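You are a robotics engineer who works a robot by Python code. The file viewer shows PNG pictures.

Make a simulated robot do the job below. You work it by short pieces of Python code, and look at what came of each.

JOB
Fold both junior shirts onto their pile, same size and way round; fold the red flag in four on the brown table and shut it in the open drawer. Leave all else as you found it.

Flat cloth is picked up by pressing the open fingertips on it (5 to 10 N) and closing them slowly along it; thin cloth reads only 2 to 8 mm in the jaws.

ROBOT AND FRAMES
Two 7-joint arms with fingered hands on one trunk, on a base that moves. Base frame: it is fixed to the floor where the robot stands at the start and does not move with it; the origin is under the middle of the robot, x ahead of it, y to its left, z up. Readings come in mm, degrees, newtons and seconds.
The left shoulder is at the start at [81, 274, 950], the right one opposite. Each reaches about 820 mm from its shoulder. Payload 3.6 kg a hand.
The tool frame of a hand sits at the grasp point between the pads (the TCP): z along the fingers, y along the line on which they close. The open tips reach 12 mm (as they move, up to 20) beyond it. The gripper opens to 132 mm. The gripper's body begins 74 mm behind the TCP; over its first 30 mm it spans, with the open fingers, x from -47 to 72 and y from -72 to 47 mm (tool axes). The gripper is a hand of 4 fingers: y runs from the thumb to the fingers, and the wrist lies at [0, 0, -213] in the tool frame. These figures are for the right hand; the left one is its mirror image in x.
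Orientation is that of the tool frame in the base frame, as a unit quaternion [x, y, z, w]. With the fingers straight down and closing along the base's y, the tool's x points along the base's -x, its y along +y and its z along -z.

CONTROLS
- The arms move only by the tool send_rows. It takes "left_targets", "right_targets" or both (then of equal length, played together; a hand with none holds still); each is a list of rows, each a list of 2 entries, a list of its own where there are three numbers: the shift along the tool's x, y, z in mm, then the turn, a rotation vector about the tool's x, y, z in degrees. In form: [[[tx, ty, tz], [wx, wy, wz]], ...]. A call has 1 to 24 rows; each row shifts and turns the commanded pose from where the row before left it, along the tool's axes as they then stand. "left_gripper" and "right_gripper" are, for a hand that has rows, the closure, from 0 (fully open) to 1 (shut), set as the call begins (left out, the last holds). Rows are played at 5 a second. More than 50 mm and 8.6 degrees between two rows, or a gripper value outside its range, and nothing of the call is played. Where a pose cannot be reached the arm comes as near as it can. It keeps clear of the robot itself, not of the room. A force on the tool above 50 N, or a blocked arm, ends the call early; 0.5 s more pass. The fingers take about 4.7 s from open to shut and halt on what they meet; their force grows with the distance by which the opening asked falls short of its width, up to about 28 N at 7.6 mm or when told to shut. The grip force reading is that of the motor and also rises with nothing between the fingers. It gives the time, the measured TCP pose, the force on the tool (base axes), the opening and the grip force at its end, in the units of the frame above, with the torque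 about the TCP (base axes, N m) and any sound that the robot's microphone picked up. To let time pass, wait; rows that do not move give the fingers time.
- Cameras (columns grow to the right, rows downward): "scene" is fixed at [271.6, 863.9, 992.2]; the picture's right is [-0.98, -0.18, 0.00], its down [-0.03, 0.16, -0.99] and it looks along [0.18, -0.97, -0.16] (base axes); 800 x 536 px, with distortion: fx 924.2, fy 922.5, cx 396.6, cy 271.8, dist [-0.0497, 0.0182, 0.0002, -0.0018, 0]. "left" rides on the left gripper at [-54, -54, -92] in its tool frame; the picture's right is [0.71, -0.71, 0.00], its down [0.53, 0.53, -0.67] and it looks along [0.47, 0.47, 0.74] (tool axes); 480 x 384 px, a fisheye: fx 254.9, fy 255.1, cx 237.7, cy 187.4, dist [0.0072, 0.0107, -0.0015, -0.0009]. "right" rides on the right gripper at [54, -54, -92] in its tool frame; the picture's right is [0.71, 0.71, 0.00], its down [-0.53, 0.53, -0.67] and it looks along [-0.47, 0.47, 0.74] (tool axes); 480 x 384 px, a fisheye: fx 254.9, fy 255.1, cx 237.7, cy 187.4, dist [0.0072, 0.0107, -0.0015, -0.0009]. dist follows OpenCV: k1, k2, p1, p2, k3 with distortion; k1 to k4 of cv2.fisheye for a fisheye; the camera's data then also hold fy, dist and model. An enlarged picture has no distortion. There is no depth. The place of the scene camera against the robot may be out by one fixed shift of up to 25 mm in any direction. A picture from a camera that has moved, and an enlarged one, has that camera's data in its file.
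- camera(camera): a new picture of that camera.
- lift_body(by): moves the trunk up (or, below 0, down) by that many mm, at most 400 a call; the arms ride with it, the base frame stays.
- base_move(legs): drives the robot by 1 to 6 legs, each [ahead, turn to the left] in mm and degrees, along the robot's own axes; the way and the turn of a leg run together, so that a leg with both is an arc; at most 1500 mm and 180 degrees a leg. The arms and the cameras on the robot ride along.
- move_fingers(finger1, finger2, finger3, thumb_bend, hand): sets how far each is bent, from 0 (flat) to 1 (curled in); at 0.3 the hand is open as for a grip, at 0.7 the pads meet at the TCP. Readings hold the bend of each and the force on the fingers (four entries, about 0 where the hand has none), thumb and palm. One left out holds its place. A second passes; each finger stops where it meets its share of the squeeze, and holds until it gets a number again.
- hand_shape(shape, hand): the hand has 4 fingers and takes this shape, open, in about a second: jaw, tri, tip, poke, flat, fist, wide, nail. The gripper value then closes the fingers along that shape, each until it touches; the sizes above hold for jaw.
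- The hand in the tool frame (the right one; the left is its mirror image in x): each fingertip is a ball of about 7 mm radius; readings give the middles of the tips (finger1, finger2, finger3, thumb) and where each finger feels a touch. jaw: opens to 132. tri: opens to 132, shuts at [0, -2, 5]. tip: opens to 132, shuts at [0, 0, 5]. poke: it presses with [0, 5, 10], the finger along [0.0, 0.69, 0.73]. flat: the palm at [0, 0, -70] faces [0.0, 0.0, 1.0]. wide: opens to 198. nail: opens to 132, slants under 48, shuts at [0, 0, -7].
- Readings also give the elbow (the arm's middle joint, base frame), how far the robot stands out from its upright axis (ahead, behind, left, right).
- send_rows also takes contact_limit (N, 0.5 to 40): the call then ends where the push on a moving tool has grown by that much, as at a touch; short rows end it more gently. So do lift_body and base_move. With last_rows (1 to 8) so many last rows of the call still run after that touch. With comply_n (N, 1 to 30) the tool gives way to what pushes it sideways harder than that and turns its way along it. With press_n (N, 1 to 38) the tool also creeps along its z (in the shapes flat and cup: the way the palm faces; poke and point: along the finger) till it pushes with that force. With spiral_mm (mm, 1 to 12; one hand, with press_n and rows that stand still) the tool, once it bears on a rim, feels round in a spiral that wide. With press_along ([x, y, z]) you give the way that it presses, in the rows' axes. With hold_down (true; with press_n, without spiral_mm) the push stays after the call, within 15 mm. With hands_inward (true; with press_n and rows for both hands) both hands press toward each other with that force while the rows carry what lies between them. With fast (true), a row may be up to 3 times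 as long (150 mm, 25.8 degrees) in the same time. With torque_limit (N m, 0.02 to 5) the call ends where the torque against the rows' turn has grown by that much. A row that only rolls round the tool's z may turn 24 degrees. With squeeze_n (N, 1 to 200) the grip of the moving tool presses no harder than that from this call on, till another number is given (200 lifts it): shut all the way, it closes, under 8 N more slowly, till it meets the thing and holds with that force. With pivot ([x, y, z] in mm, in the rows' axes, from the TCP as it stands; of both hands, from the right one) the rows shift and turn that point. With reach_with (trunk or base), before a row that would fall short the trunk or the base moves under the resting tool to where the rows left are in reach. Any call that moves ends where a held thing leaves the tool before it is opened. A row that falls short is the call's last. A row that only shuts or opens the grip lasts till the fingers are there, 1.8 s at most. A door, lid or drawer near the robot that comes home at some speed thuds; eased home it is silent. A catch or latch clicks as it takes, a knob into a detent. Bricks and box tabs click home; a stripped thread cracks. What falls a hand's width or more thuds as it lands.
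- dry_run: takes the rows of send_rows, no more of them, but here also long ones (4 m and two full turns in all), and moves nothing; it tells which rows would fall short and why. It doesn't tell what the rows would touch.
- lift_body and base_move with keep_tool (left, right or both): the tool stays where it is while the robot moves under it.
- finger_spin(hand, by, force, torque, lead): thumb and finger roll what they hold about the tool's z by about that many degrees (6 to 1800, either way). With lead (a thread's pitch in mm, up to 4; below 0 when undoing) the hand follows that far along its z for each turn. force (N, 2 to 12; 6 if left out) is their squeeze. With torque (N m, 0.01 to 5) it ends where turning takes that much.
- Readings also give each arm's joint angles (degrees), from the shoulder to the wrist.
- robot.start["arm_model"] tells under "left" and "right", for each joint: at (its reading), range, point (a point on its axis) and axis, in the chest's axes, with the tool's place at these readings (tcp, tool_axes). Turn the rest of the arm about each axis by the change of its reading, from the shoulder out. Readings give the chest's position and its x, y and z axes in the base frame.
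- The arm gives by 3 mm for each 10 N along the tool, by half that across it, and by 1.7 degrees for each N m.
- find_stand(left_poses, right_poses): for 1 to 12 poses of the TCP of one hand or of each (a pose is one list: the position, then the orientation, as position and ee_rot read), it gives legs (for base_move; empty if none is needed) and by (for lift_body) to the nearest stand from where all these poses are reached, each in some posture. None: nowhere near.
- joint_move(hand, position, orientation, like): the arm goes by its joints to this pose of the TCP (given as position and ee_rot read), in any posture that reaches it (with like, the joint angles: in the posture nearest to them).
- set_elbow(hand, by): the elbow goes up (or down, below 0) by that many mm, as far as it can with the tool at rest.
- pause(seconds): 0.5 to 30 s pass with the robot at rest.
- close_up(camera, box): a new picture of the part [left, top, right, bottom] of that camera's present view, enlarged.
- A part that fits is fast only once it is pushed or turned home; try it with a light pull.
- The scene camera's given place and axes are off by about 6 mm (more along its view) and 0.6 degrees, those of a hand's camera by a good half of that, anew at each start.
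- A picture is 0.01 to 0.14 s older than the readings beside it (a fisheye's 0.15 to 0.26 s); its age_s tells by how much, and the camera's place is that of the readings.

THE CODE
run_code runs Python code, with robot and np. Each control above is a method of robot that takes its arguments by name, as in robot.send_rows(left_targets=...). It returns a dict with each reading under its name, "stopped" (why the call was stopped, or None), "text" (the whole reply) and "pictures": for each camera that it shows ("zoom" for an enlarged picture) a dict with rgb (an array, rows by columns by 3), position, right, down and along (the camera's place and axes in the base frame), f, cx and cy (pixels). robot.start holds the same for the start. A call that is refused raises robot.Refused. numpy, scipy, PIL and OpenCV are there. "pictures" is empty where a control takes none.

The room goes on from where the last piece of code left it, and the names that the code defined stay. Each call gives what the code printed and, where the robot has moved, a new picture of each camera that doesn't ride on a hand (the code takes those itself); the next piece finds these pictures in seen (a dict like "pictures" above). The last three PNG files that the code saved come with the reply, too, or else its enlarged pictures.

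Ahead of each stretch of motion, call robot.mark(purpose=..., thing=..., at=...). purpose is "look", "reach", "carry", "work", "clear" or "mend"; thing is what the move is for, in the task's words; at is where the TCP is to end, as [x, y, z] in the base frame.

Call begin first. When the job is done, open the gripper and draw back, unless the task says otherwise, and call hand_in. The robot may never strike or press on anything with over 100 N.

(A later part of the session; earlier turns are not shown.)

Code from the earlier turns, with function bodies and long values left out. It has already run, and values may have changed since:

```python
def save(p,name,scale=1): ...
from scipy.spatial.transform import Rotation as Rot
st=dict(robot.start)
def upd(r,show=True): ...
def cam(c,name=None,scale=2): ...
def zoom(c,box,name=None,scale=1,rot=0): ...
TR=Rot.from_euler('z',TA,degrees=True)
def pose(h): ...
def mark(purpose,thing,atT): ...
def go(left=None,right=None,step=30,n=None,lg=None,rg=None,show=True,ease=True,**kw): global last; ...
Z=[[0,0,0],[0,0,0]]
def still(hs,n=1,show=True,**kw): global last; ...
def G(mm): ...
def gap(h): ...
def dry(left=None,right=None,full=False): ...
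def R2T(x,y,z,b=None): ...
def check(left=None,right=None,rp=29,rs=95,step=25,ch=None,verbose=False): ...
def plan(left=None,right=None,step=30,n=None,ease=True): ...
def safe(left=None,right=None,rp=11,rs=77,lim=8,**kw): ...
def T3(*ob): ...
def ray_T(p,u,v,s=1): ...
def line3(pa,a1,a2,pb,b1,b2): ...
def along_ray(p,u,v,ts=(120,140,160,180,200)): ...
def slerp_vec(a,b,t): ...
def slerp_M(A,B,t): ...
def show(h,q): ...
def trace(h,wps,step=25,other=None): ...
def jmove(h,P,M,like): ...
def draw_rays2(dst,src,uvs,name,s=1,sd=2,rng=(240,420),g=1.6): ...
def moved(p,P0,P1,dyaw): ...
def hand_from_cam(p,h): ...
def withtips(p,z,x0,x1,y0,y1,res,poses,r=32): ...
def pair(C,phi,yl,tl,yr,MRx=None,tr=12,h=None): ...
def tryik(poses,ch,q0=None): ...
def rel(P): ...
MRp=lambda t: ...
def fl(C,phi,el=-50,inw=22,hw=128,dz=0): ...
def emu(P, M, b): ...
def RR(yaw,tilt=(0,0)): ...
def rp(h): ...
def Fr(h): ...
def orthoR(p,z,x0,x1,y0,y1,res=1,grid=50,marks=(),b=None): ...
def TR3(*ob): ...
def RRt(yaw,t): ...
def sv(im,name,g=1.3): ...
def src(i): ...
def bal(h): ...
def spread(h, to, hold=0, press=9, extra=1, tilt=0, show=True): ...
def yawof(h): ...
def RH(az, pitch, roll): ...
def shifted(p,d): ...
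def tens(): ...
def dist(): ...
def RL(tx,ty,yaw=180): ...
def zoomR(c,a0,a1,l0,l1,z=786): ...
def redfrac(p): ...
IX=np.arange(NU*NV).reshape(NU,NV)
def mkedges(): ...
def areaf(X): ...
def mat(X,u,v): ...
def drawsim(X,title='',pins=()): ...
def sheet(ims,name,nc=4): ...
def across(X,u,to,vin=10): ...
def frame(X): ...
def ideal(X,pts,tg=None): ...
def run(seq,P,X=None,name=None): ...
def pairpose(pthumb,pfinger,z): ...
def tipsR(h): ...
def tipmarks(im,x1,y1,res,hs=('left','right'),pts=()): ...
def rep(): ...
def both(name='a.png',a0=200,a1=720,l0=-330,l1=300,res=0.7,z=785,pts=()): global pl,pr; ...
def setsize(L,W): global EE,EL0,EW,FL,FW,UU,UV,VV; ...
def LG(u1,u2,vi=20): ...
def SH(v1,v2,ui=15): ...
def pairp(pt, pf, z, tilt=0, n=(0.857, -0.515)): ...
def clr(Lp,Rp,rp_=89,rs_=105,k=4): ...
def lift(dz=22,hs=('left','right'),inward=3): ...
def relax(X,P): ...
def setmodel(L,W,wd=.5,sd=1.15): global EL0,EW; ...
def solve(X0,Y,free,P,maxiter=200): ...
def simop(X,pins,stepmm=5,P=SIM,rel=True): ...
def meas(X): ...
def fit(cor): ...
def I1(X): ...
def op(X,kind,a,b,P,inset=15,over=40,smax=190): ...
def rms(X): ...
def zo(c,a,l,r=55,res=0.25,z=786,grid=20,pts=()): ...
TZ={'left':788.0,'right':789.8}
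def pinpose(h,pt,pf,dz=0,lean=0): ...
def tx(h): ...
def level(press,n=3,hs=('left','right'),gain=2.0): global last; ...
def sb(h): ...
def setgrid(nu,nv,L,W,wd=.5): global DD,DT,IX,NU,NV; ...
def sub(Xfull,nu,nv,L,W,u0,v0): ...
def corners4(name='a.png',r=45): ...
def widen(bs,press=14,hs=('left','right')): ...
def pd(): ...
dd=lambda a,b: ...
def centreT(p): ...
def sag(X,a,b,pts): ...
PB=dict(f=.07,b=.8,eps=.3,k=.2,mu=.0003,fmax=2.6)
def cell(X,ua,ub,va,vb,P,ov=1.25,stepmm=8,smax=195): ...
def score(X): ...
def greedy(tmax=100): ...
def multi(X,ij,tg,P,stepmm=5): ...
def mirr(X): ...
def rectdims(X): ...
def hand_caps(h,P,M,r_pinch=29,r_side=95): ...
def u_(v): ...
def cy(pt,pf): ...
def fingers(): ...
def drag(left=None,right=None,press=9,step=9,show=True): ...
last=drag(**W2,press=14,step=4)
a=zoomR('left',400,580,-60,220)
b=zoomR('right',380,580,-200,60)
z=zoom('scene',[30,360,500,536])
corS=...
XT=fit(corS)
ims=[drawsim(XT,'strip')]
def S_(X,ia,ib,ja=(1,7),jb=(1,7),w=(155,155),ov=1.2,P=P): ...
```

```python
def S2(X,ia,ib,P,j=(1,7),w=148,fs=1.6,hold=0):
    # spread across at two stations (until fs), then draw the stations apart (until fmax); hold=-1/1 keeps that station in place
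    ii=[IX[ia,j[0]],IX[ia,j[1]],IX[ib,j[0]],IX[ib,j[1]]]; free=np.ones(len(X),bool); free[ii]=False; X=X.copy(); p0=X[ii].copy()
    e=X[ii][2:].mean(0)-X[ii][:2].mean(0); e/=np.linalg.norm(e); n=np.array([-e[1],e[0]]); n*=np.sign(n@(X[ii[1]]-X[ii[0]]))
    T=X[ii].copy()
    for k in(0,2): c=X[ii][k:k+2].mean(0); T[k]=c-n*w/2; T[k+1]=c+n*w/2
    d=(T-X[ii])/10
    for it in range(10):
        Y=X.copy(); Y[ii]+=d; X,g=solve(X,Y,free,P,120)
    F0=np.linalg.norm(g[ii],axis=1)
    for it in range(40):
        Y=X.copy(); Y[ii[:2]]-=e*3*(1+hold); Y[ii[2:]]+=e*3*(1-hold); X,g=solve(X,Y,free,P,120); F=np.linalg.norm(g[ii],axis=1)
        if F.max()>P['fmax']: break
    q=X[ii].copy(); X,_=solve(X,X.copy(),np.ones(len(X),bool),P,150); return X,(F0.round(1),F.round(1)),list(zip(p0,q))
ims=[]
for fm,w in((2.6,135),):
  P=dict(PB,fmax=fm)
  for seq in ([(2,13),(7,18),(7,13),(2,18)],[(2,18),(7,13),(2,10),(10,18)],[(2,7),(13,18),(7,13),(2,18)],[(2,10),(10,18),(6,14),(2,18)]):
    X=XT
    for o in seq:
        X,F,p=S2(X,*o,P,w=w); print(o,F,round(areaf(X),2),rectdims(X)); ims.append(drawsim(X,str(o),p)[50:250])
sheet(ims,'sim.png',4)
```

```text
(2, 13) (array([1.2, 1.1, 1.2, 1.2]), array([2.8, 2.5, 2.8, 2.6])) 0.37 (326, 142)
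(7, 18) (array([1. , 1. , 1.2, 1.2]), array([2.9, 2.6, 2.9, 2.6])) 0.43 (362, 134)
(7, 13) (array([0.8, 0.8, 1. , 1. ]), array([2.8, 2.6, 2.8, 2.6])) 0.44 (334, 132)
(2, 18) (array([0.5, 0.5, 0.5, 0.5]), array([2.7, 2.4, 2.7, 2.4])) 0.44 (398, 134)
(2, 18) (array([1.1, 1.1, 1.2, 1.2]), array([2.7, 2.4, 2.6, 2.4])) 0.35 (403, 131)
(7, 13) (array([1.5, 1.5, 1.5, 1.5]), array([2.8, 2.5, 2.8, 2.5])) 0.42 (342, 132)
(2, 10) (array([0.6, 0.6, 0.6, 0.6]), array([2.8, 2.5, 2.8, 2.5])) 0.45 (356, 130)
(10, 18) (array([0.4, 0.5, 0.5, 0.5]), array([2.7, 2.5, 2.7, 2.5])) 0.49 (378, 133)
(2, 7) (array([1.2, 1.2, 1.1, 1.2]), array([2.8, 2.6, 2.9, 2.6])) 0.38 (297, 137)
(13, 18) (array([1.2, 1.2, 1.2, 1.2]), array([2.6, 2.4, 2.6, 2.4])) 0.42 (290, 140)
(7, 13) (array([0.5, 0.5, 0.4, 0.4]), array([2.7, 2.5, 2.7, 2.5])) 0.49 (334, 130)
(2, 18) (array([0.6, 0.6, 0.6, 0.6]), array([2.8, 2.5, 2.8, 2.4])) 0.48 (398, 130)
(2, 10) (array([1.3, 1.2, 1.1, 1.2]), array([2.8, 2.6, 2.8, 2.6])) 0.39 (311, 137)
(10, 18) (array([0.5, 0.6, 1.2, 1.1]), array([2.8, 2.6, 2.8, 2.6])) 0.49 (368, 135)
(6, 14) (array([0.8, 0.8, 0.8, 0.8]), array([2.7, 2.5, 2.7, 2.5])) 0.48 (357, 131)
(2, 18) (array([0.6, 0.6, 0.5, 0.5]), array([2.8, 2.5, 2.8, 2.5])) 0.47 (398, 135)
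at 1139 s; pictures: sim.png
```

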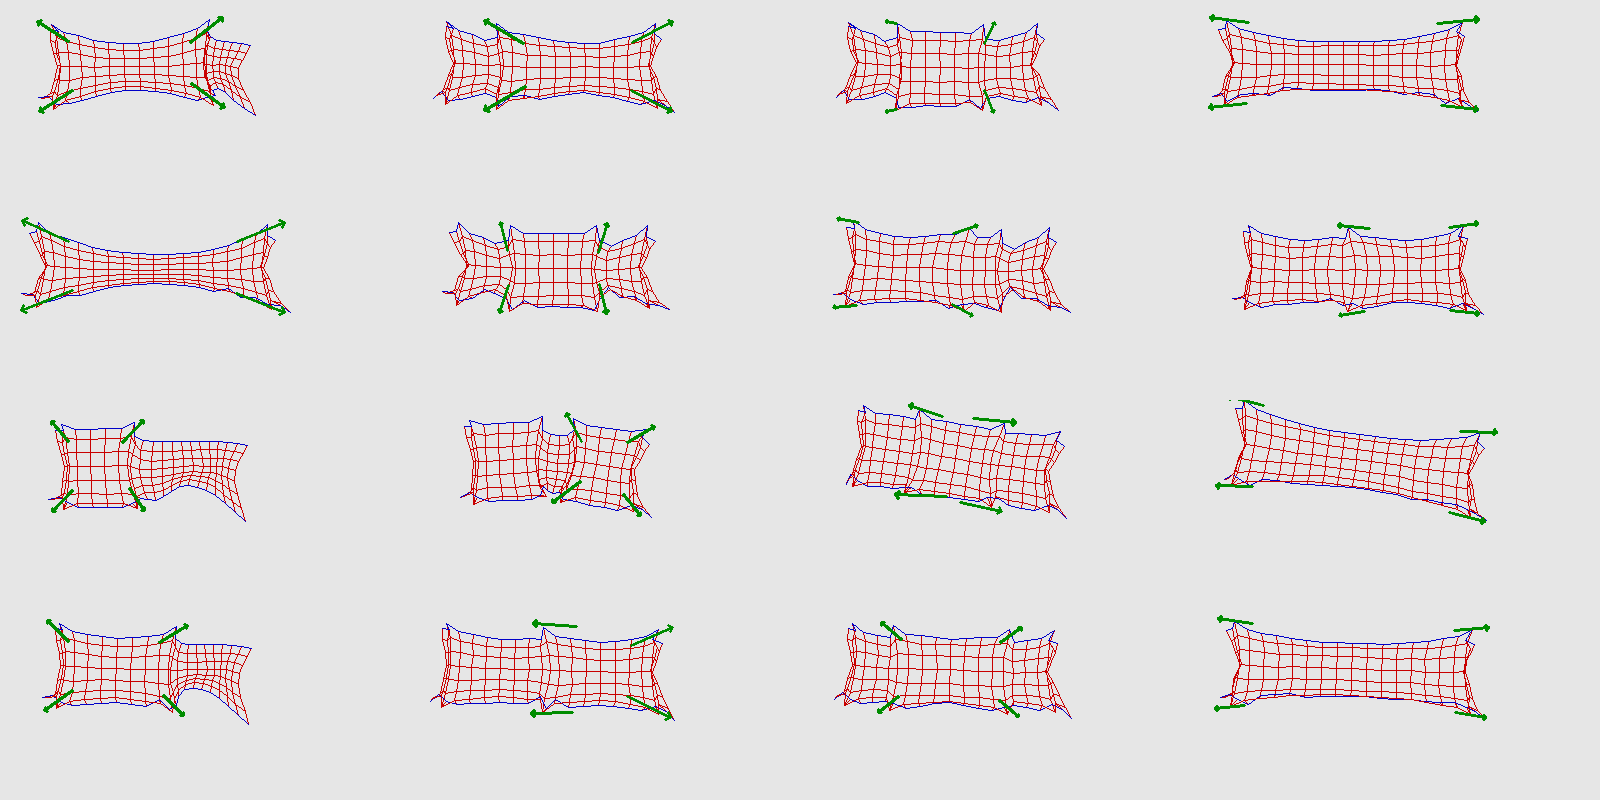

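```python
both('a.png',a0=330,a1=640,l0=-260,l1=260,res=0.6)
ps=cam('scene'); sv(ps['rgb'],'b.png',1.0) if True else None
rep()
```

```text
None d 239.2 tens (-0.1, -0.4)
  left [469.8 119.2 929.8] yaw 205.0 F [-0.3  0.1  0.5] tq [-0.01 -0.05  0.02] [0.1, 0.1, 0.1, 0.1, 0.0, 0.1] [0.76, 0.5, 0.77, 0.5] [[460.7, 137.5, 956.5], [434.2, 103.0, 925.8], [477.2, 101.6, 955.9], [505.2, 135.5, 923.7]]
  right [ 470.  -120.1  930.1] yaw 160.2 F [-0.6 -0.4 -0.3] tq [ 0.04 -0.08  0.  ] [0.0, 0.0, 0.0, 0.0, 0.0, 0.0] [0.77, 0.52, 0.76, 0.43] [[463.4, -138.2, 956.9], [433.6, -107.5, 925.9], [476.1, -102.5, 957.0], [503.5, -132.1, 927.1]]
at 1139 s; pictures: a.png, b.png
```

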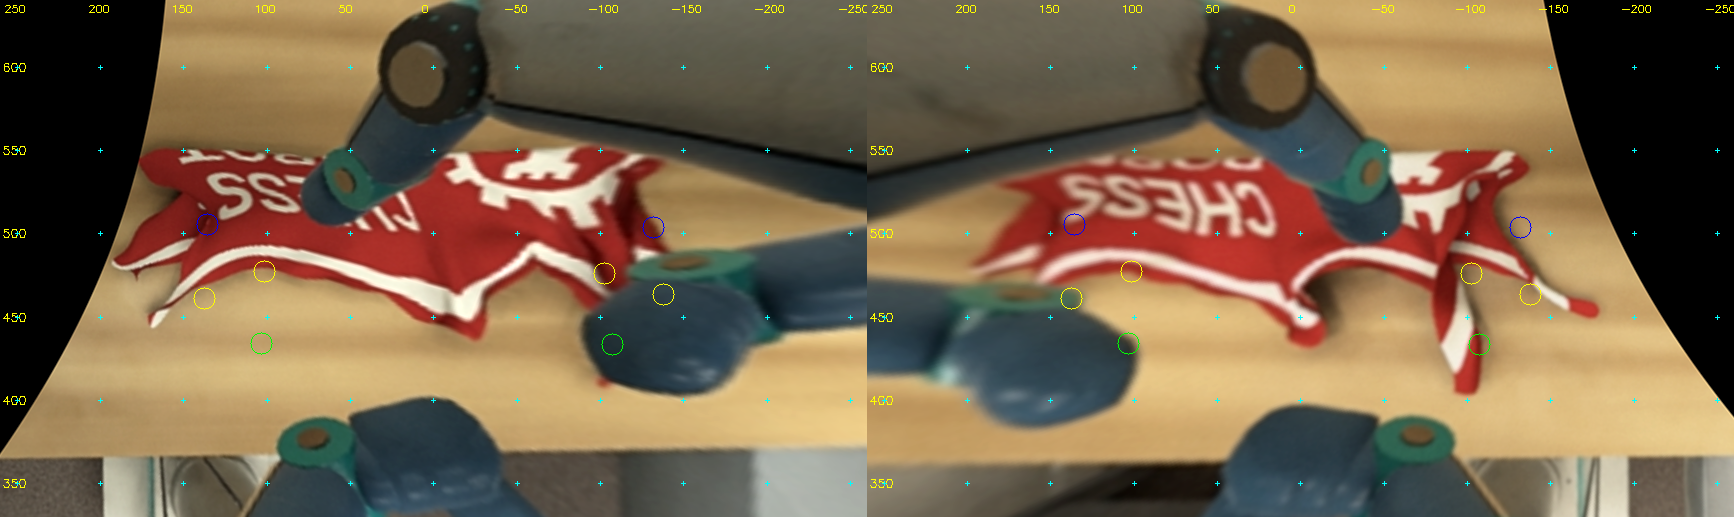

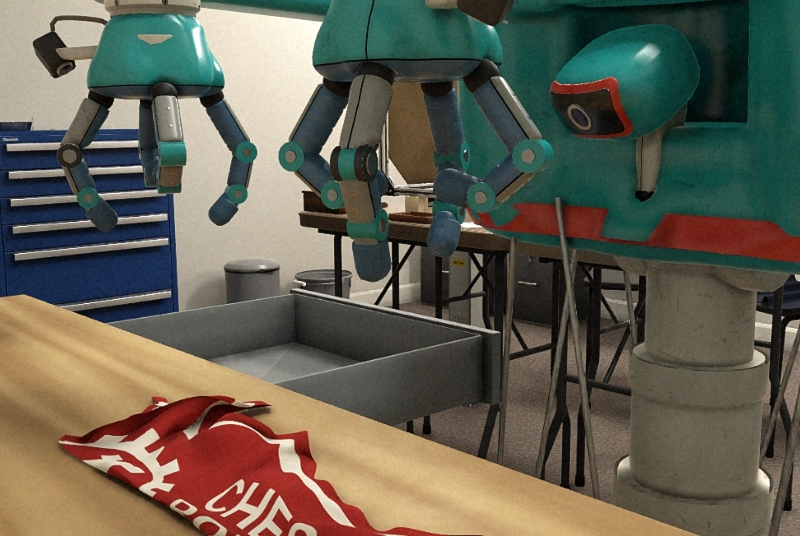

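```python
A=zo('left',495,140,r=70,res=0.25); B=zo('right',495,140,r=70,res=0.25)
sv(np.hstack([A,B]),'a.png',1.3)
A=zo('left',490,10,r=70,res=0.25); B=zo('right',490,10,r=70,res=0.25)
sv(np.hstack([A,B]),'b.png',1.3)
A=zo('left',480,-115,r=85,res=0.3); B=zo('right',480,-115,r=85,res=0.3)
sv(np.hstack([A,B]),'c.png',1.3)
print(TZ, type(S2), type(PB))
```

```text
{'left': 788.0, 'right': 789.8} <class 'function'> <class 'dict'>
at 1139 s; pictures: a.png, b.png, c.png
```

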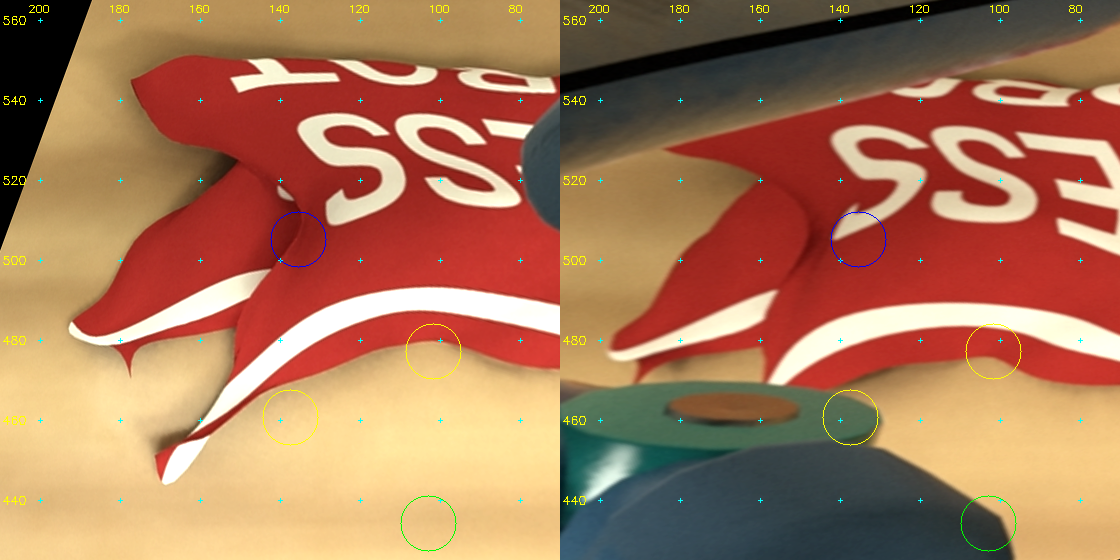

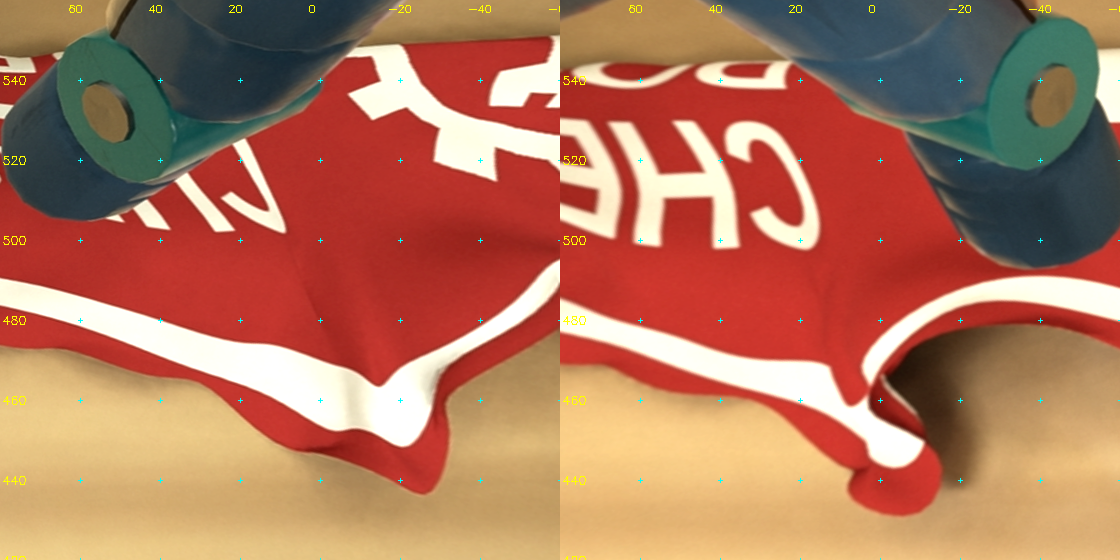

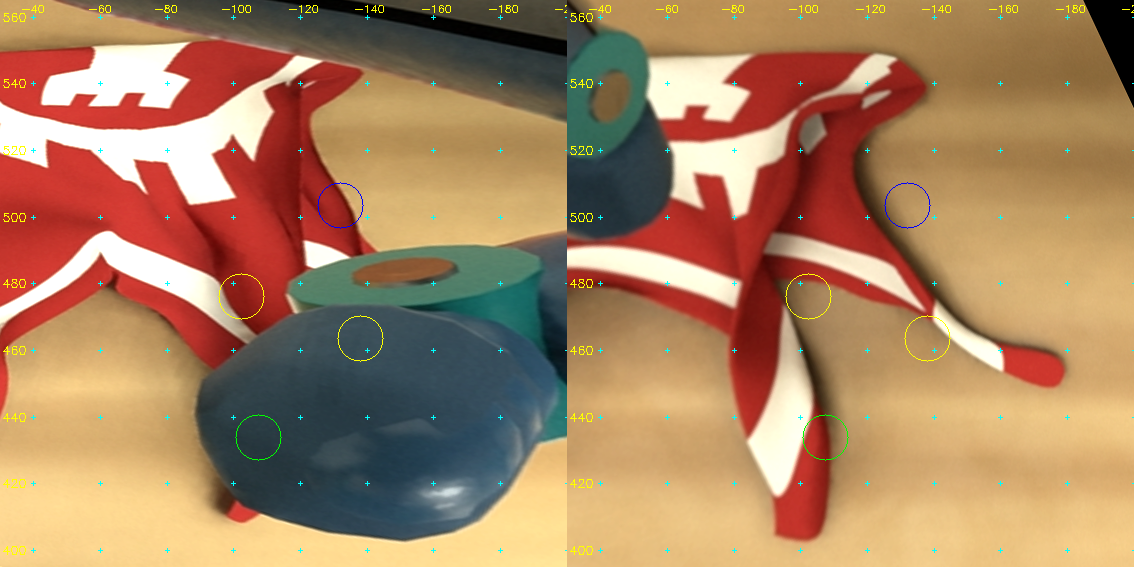

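```python
def tippose(h,i,xy,yaw,tilt=0,dz=0,lean=0):
    t=np.array(st[h+'_fingertips'][i]); M=RR(yaw)@Rot.from_euler('y',lean,degrees=True).as_matrix()@Rot.from_euler('x',tilt,degrees=True).as_matrix()
    return (R2T(xy[0],xy[1],TZ[h]+dz)-M@t,M)
mark('reach','red flag',R2T(515,22,793))
upd(robot.move_fingers(finger2=0.59,thumb_bend=0.59,hand='left'),False)
print(st['left_fingertips'],st['right_fingertips'],gap('left'))
L1=pinpose('left',(537,22),(491,22),dz=35); R1=tippose('right',1,(424,-98),150,tilt=15,dz=35)
print(check(left=[L1],right=[R1],**fingers())); dry(left=[L1],right=[R1])
R2=tippose('right',1,(444,-152),198,tilt=15,dz=0)
print(clr(pinpose('left',(537,22),(491,22)),tippose('right',1,(424,-98),150,tilt=15),38,-1), clr(pinpose('left',(537,22),(491,22)),R2,38,-1))
```

```text
[[-20.5, 0.6, -26.7], [-0.4, 24.7, 5.5], [19.0, 0.8, -26.1], [0.1, -24.9, 6.0]] [[19.3, 0.1, -26.8], [0.3, 40.0, 4.9], [-18.6, 0.2, -26.9], [0.9, -39.6, 4.6]] 49.6
n 6 hands (25.6, 'sideA', 'sideB', 5) arms (62.7, 'fore', 'wrist', 5) ik err 0.0 q end {'left': [85, 19, -75, 68, -96, 84, 64], 'right': [85, 38, -83, 106, -108, 85, 116]}
25.6
[4 rows] every row is in reach
[(('sideA', 'sideB'), 25.6), (('palm', 'sideB'), 38.8), (('palm', 'palm'), 40.0), (('wrist', 'palm'), 50.5)] [(('sideA', 'sideB'), 61.7), (('sideA', 'thumb'), 70.2), (('palm', 'sideB'), 71.9), (('palm', 'palm'), 72.4)]
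at 1140 s; pictures: scene
```

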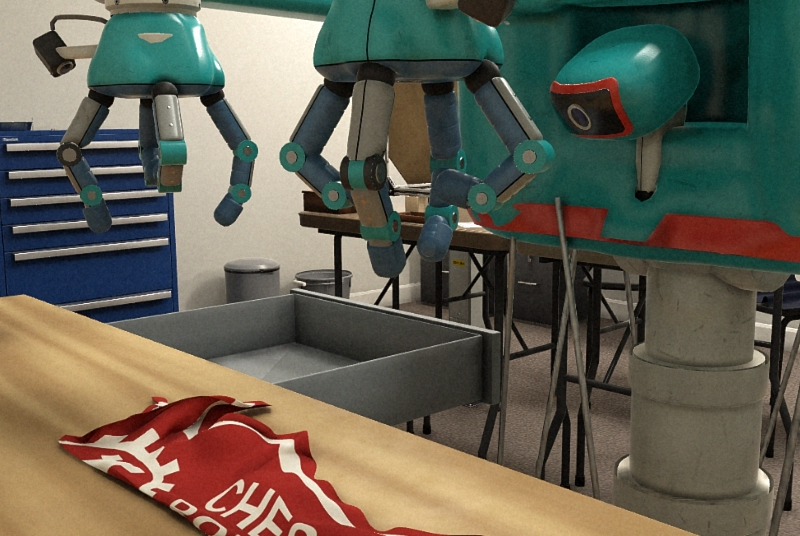

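```python
L1=pinpose('left',(538,24),(489,24),dz=30); R1=tippose('right',1,(424,-98),150,tilt=15,dz=30)
r=safe(left=[L1],right=[R1],**fingers())
both('a.png',a0=370,a1=600,l0=-220,l1=200,res=0.5,pts=())
A=zo('left',505,15,r=65,res=0.25); B=zo('right',455,-115,r=65,res=0.25)
sv(np.hstack([A,B]),'b.png',1.3)
```

```text
n 5 hands (26.3, 'sideA', 'sideB', 4) arms (63.8, 'fore', 'wrist', 4) ik err 0.0 q end {'left': [84, 20, -76, 68, -96, 84, 64], 'right': [85, 38, -83, 105, -108, 85, 116]}
[4 rows] every row is in reach
t=1141.9 stop=None baseT=[-353.2  697.6   -0.8] chestz=1097.0
 left: T=[160.7 714.1 823.7] z_ax=[ 0.01 -0.01 -1.  ] y_ax=[-1.    0.01 -0.01] F=[-0.5  0.4  0.4] open=30.7 ff=0.0 q=[84, 20, -75, 68, -96, 84, 64]
 right: T=[100.7 575.1 834.6] z_ax=[ 0.22 -0.13 -0.97] y_ax=[-0.83  0.49 -0.26] F=[-0.7 -0.4 -0.7] open=39.7 ff=0.0 q=[85, 38, -83, 106, -108, 85, 117]
  >> stops so far: 2, the hardest at 73 N
at 1142 s; pictures: scene, a.png, b.png
```

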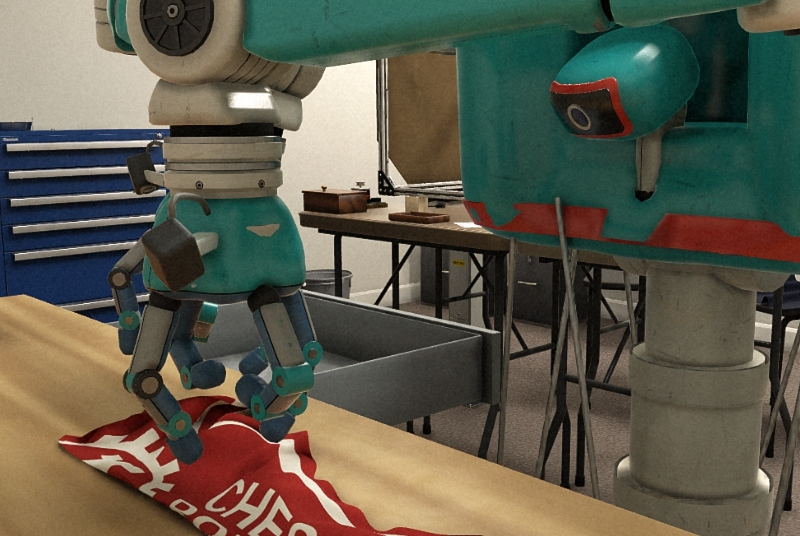

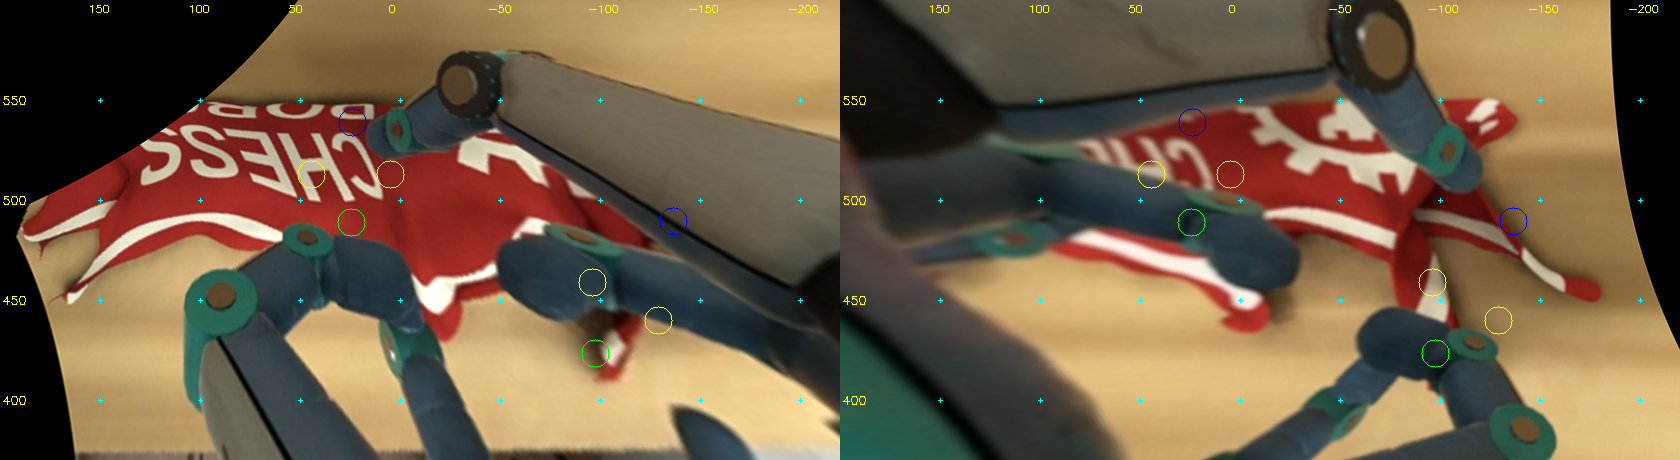

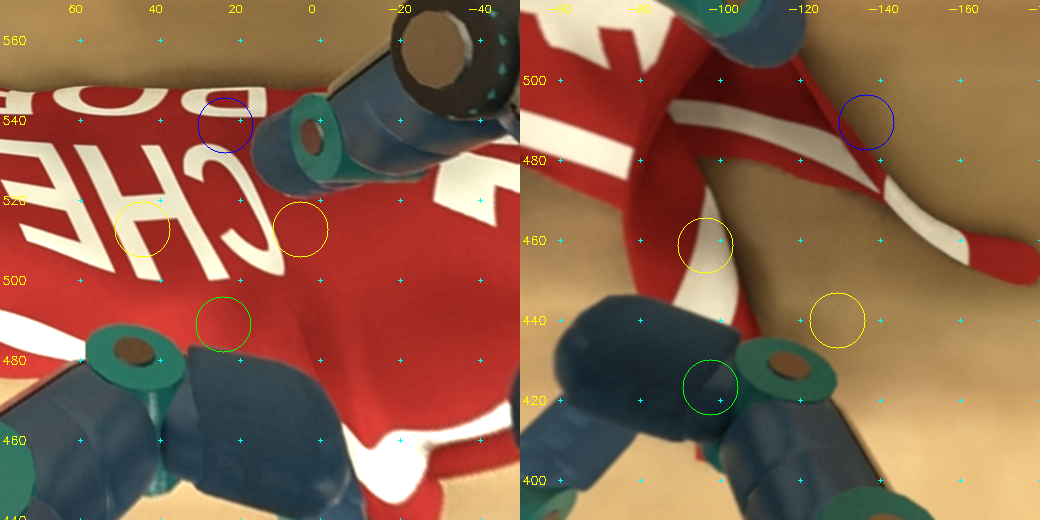

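```python
L1=pinpose('left',(538.5,24),(489.5,24),dz=6); R1=tippose('right',1,(426,-100),150,tilt=15,dz=4)
go(left=[L1],right=[R1],step=12,show=False)
mark('work','red flag',R2T(480,-140,800))
still(['left','right'],5,show=False,press_n=6); level(6,3,hs=('left',),gain=0.7); still(['left','right'],2,show=False,press_n=6); rep(); print(sb('left'))
both('a.png',a0=370,a1=600,l0=-220,l1=200,res=0.5)
```

```text
None d 152.3 tens (-0.2, -0.7)
  left [514.   23.5 794.1] yaw 180.0 F [-1.1  1.1  7. ] tq [-0.05  0.01  0.01] [0.1, 0.0, 0.1, 0.0, 0.0, 0.0] [0.76, 0.6, 0.77, 0.59] [[513.0, 43.9, 820.8], [490.0, 24.0, 788.8], [512.8, 4.4, 820.1], [539.2, 23.9, 789.9]]
  right [ 460.1 -118.7  804.5] yaw 150.0 F [-2.1  0.5  6. ] tq [0.17 0.09 0.02] [0.0, 0.0, 0.1, 0.1, 0.0, 0.1] [0.77, 0.51, 0.76, 0.5] [[444.5, -132.0, 830.4], [427.5, -100.5, 790.3], [463.3, -99.1, 830.5], [493.9, -139.2, 810.0]]
left N7.0 f3.8 t3.2 gap 49 bend [0.76, 0.6, 0.77, 0.59]
at 1146 s; pictures: scene, a.png
```

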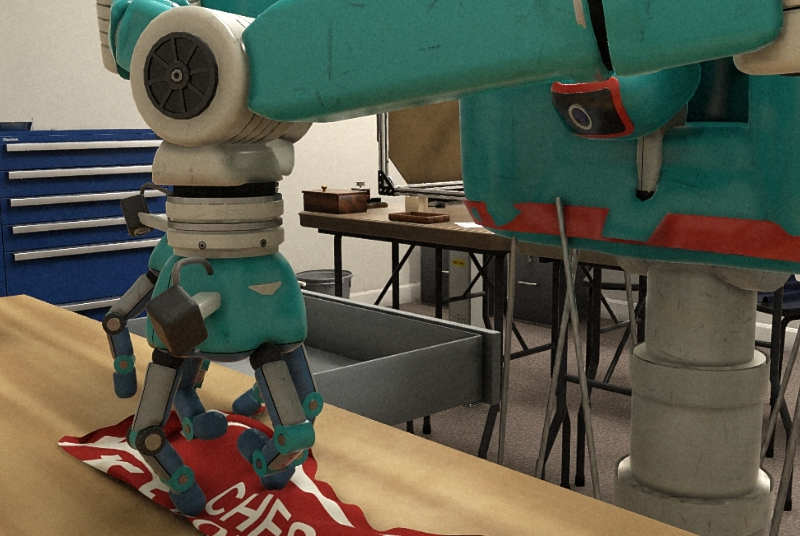

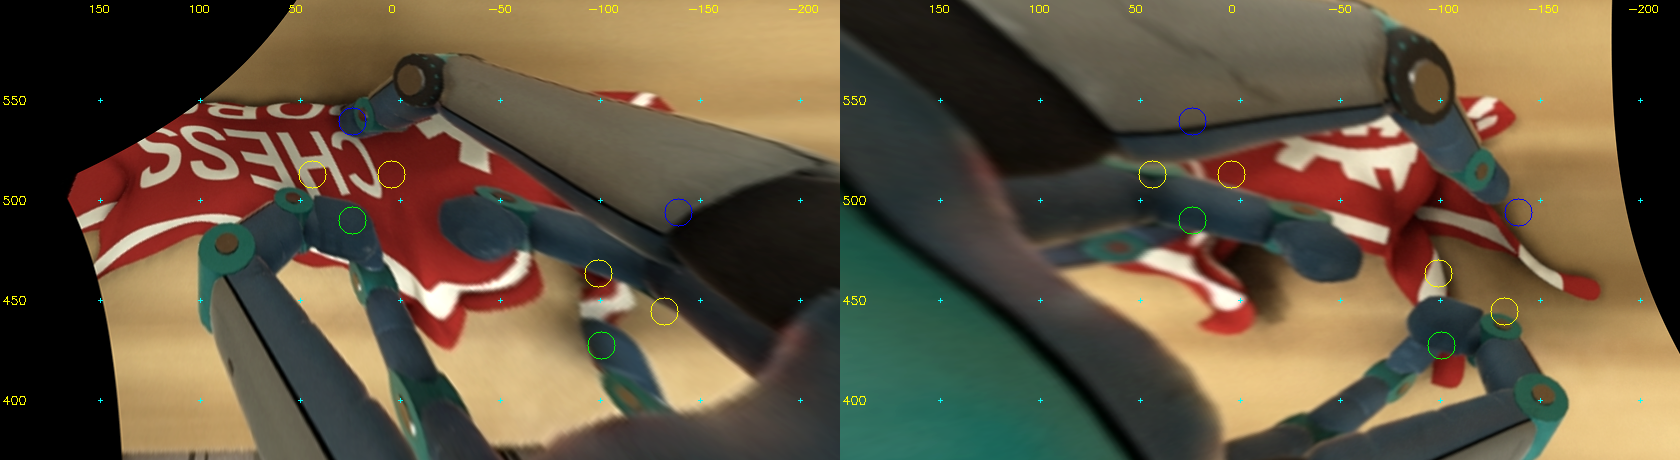

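```python
def rundrag(W,press,step=8,**kw):
    global last
    c=check(**W,**fingers()); r=dry(**W)
    if c<8 or not r['text'].startswith('every'): print('NOT RUN'); return
    out,rr=plan(W.get('left'),W.get('right'),step,None,True); n=len(next(iter(rr.values())))
    for h in ('left','right'):
        if h not in rr: rr[h]=[Z]*n
    k=int(np.ceil(n/24)); per=int(np.ceil(n/k))
    for i in range(0,n,per):
        last=upd(robot.send_rows(left_targets=rr['left'][i:i+per],right_targets=rr['right'][i:i+per],press_n=press,**kw),False)
        if last['stopped']: break
    rep()
rundrag(dict(right=[tippose('right',1,(426,-124),170,tilt=15,dz=0.5),tippose('right',1,(439,-150),192,tilt=15,dz=0.5)]),6)
both('a.png',a0=370,a1=600,l0=-220,l1=200,res=0.5)
sv(zo('right',475,-125,r=85,res=0.25),'b.png',1.4)
```

```text
n 9 hands (27.8, 'sideA', 'sideB', 0) arms (67.1, 'fore', 'wrist', 0) ik err 0.0 q end {'left': [82, 18, -77, 66, -98, 81, 64], 'right': [82, 47, -88, 107, -111, 67, 71]}
[6 rows] every row is in reach
None d 169.7 tens (-0.1, -0.1)
  left [514.1  23.3 794. ] yaw 180.0 F [-1.1  0.8  7.1] tq [-0.    0.02  0.01] [0.0, 0.0, 0.0, 0.1, 0.1, 0.0] [0.76, 0.6, 0.77, 0.59] [[513.1, 43.7, 820.7], [490.1, 23.8, 788.7], [512.9, 4.2, 820.0], [539.3, 23.7, 789.8]]
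  right [ 476.  -141.7  804.1] yaw 191.9 F [-2.2  0.8  5.8] tq [ 0.03  0.06 -0.04] [0.0, 0.0, 0.0, 0.1, 0.1, 0.1] [0.77, 0.52, 0.76, 0.5] [[473.0, -162.0, 830.0], [443.3, -148.9, 790.9], [465.2, -124.9, 830.0], [514.8, -134.5, 809.9]]
at 1153 s; pictures: scene, a.png, b.png
```

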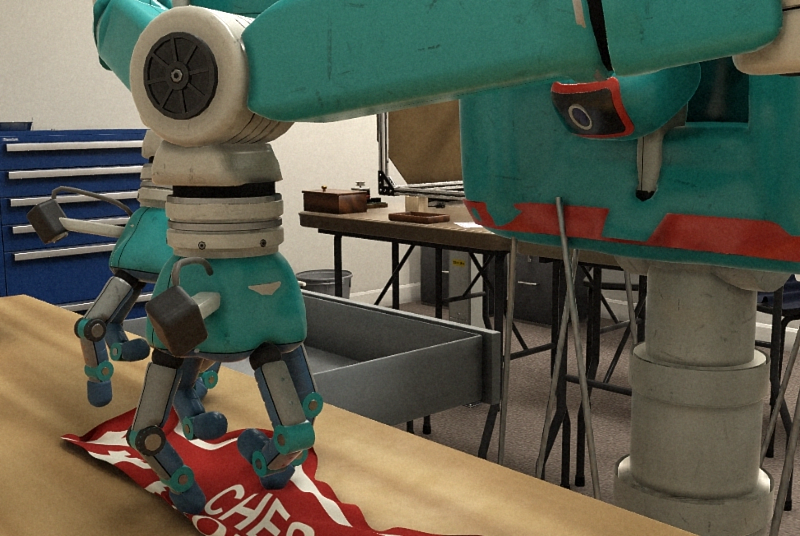

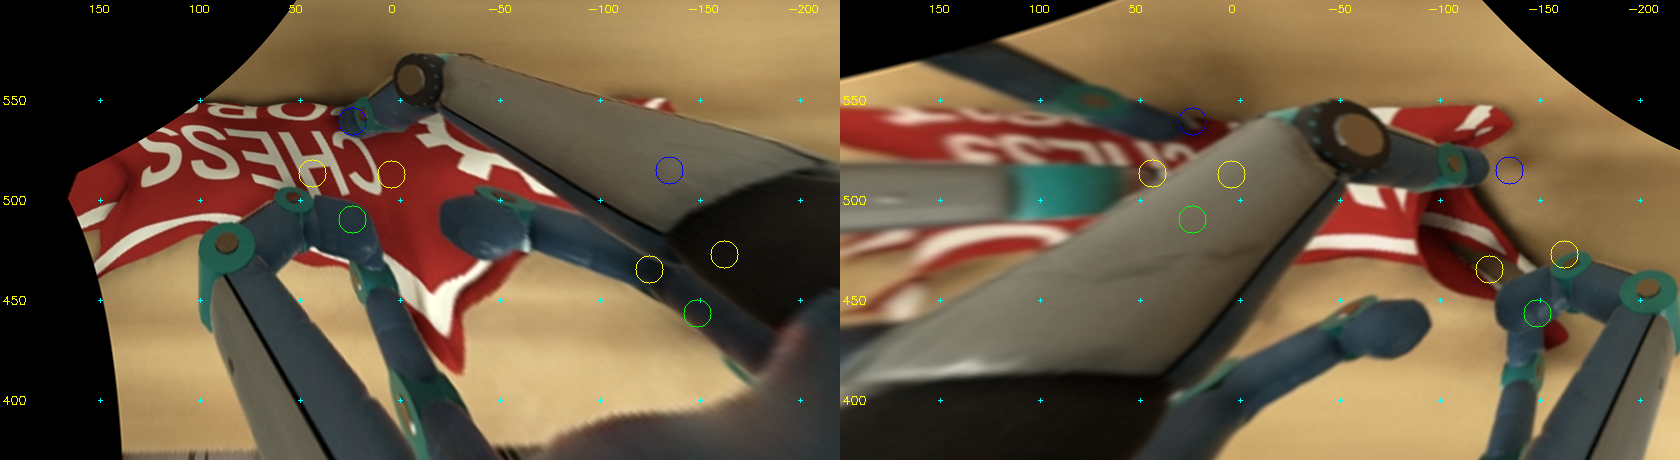

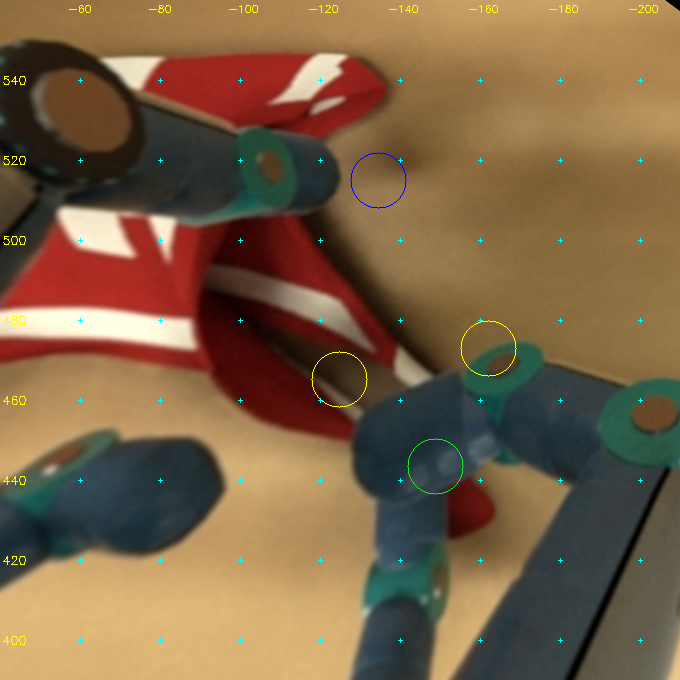

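```python
upd(robot.move_fingers(thumb_bend=0.4,hand='right'),False); print(st['right_fingertips'],gap('right'))
f=tipsR('right')[1]; d=np.array([536.5,-119])-f[:2]; print(f,np.linalg.norm(d))
```

```text
[[19.3, 0.1, -26.8], [0.3, 35.7, 4.2], [-18.6, 0.2, -26.9], [-0.3, -56.1, 5.5]] 91.8
[ 443.4 -149.   790.9] 97.8141605290359
at 1154 s; pictures: scene
```

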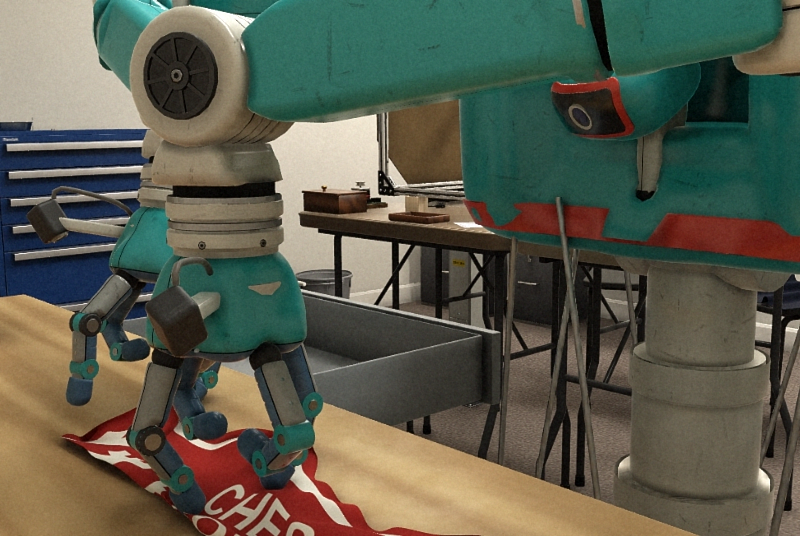

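```python
R1=pinpose('right',(536.5,-119),(449,-147.5),dz=1.5)
c=check(right=[R1],**fingers())
if c>8:
    go(right=[R1],step=8,show=False)
    still(['left','right'],2,show=False,press_n=9); level(9,3,gain=0.7); level(9,3,gain=0.7); rep(); print(sb('left'),'|',sb('right'))
both('a.png',a0=370,a1=600,l0=-220,l1=200,res=0.5)
sv(zo('right',485,-125,r=85,res=0.25),'b.png',1.4)
```

```text
n 4 hands (46.9, 'sideA', 'sideB', 3) arms (74.8, 'fore', 'wrist', 3) ik err 0.0 q end {'left': [82, 18, -77, 66, -98, 81, 64], 'right': [82, 40, -86, 91, -94, 74, 49]}
None d 162.9 tens (0.1, 0.5)
  left [513.8  23.3 793.9] yaw 180.0 F [-0.7  0.1  7.7] tq [-0.03 -0.02  0.02] [0.1, 0.0, 0.0, 0.0, 0.1, 0.1] [0.76, 0.6, 0.77, 0.59] [[512.8, 43.8, 820.6], [489.9, 23.8, 788.6], [512.6, 4.3, 820.0], [539.1, 23.7, 789.7]]
  right [ 482.8 -136.6  795.4] yaw 198.1 F [-2.2  1.   9.7] tq [-0.08  0.26 -0.07] [0.1, 0.1, 0.1, 0.0, 0.1, 0.1] [0.77, 0.5, 0.76, 0.41] [[488.4, -155.0, 822.2], [445.1, -149.1, 790.0], [476.6, -119.0, 822.3], [536.9, -118.7, 790.3]]
left N7.7 f3.3 t4.4 gap 49 bend [0.76, 0.6, 0.77, 0.59] | right N9.7 f7.6 t2.1 gap 97 bend [0.77, 0.5, 0.76, 0.41]
at 1158 s; pictures: scene, a.png, b.png
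```

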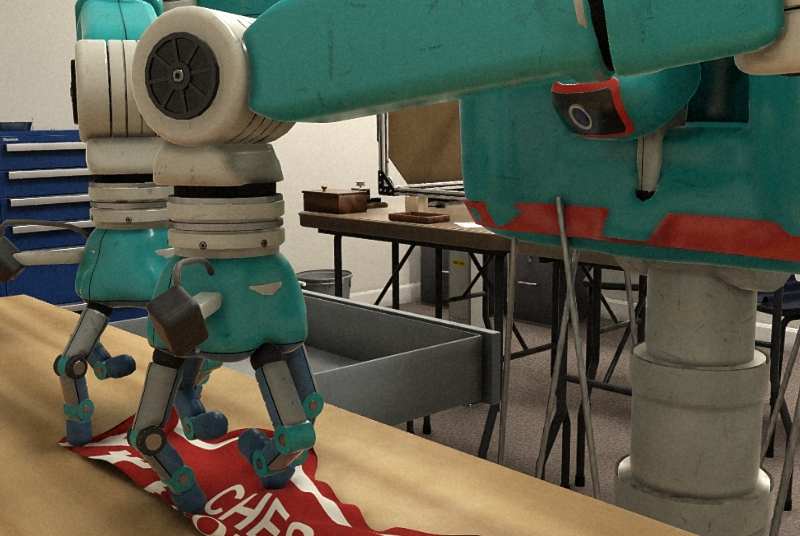

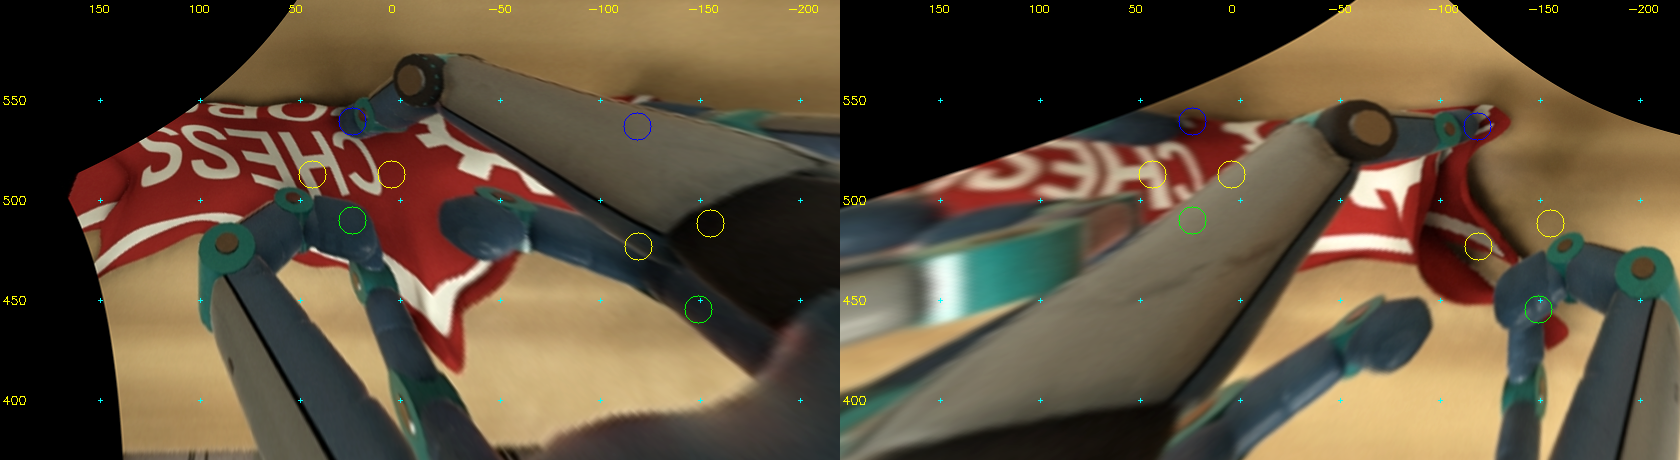

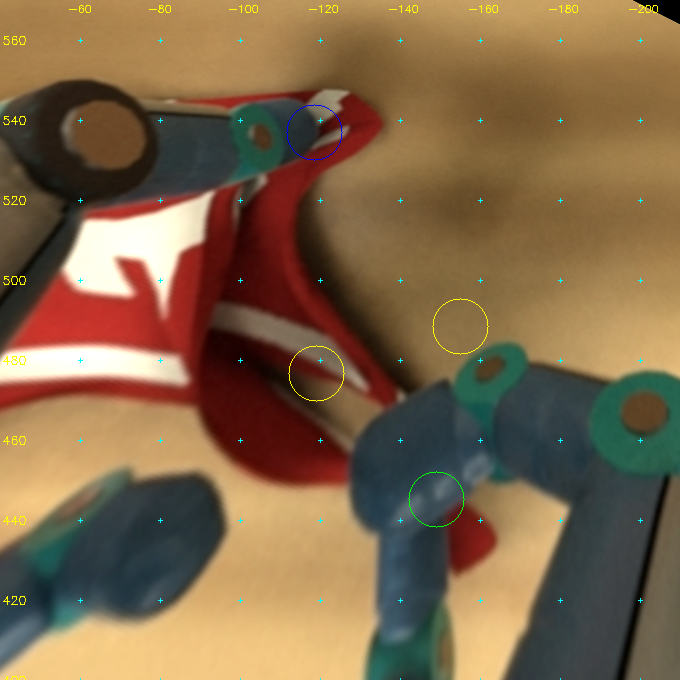

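```python
def tx(h):
    P,M=pose(h); T=np.array(st[h+'_fingertips']); m=(T[1]+T[3])/2/1000
    tq=np.array(st[h+'_ft_torque'])@TR.as_matrix()@M; F=np.array(st[h+'_force'])@TR.as_matrix()@M
    return float((tq-np.cross(m+[0,0,0.006],F))[0])
def bal(h):
    N=(np.array(st[h+'_force'])@TR.as_matrix())[2]; d=-tx(h)/(gap(h)/2000.)
    return dict(N=round(N,1),finger=round((N+d)/2,1),thumb=round((N-d)/2,1))
print(sb('left'),'|',sb('right'))
level(11,3,gain=2.0); print(sb('left'),'|',sb('right'))
if bal('right')['thumb']<3.5: level(11,3,gain=2.0); print(sb('left'),'|',sb('right'))
rep()
```

```text
left N7.7 f3.3 t4.4 gap 49 bend [0.76, 0.6, 0.77, 0.59] | right N9.7 f8.3 t1.4 gap 97 bend [0.77, 0.5, 0.76, 0.41]
left N10.4 f4.6 t5.8 gap 49 bend [0.76, 0.6, 0.77, 0.59] | right N11.6 f7.3 t4.3 gap 95 bend [0.77, 0.5, 0.76, 0.41]
None d 162.9 tens (-0.7, -1.6)
  left [513.9  23.3 793.8] yaw 180.0 F [-0.9  1.  10.4] tq [-0.   -0.03  0.02] [0.0, 0.0, 0.1, 0.0, 0.1, 0.0] [0.76, 0.6, 0.77, 0.59] [[512.9, 43.7, 820.5], [490.1, 23.1, 789.6], [512.7, 4.2, 819.9], [539.1, 23.7, 789.6]]
  right [ 482.6 -136.6  795.2] yaw 198.1 F [-1.7 -1.2 11.6] tq [0.01 0.06 0.02] [0.0, 0.1, 0.0, 0.0, 0.0, 0.0] [0.77, 0.5, 0.76, 0.41] [[488.4, -155.0, 822.0], [446.2, -148.5, 790.6], [476.6, -119.0, 822.1], [536.7, -118.6, 789.8]]
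at 1159 s; pictures: scene
```

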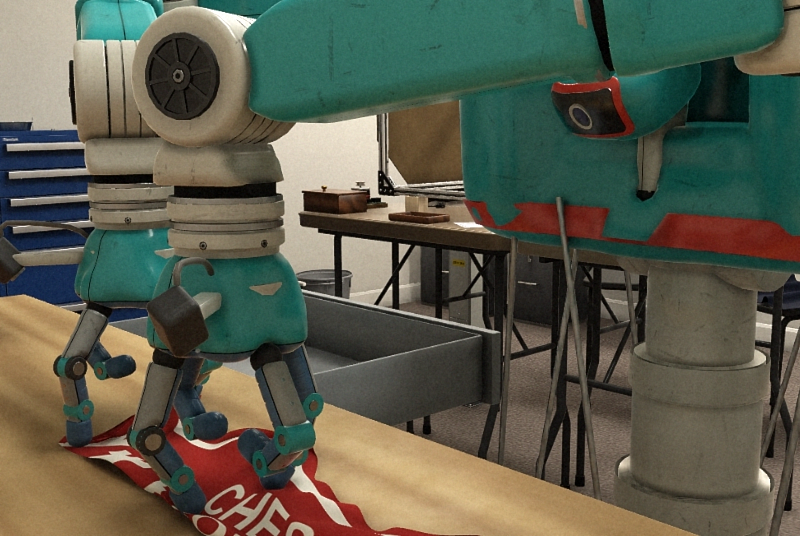

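```python
def spread(left=None,right=None,press=11):
    for h,b in (('left',left),('right',right)):
        if b is not None: upd(robot.move_fingers(finger2=b[0],thumb_bend=b[1],hand=h),False)
    s=' | '.join(sb(h) for h in('left','right')); level(press,3,gain=1.0); print(s,'\n  =>',' | '.join(sb(h) for h in('left','right')))
mark('work','red flag',R2T(490,-165,795))
spread((0.53,0.53),(0.43,0.38)); spread((0.47,0.47),(0.37,0.35)); rep()
both('a.png',a0=370,a1=600,l0=-220,l1=200,res=0.5)
```

```text
left N8.1 f6.0 t2.1 gap 60 bend [0.76, 0.58, 0.77, 0.54] | right N11.1 f6.9 t4.2 gap 104 bend [0.77, 0.47, 0.76, 0.4] 
  => left N12.4 f9.7 t2.7 gap 60 bend [0.76, 0.57, 0.77, 0.54] | right N10.3 f5.1 t5.2 gap 104 bend [0.77, 0.46, 0.76, 0.4]
left N12.0 f6.0 t6.0 gap 78 bend [0.76, 0.53, 0.77, 0.49] | right N12.0 f7.8 t4.2 gap 121 bend [0.77, 0.4, 0.76, 0.37] 
  => left N10.4 f5.5 t4.9 gap 78 bend [0.76, 0.53, 0.77, 0.49] | right N11.0 f6.1 t4.9 gap 123 bend [0.77, 0.39, 0.76, 0.37]
None d 162.2 tens (0.5, -0.2)
  left [513.9  22.9 793. ] yaw 180.0 F [ 0.3 -0.4 10.4] tq [-0.05 -0.02  0.  ] [0.1, 0.1, 0.0, 0.0, 0.0, 0.1] [0.76, 0.53, 0.77, 0.49] [[512.8, 43.5, 819.6], [478.2, 23.2, 789.4], [512.6, 4.0, 819.1], [556.1, 22.9, 788.6]]
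  right [ 483.5 -136.4  795.5] yaw 198.1 F [ 0.6 -0.1 11. ] tq [-0.02  0.02 -0.02] [0.1, 0.0, 0.0, 0.1, 0.0, 0.0] [0.77, 0.39, 0.76, 0.37] [[489.4, -154.6, 822.4], [428.2, -154.3, 790.7], [477.6, -118.6, 822.3], [545.0, -116.0, 790.7]]
at 1165 s; pictures: scene, a.png
```

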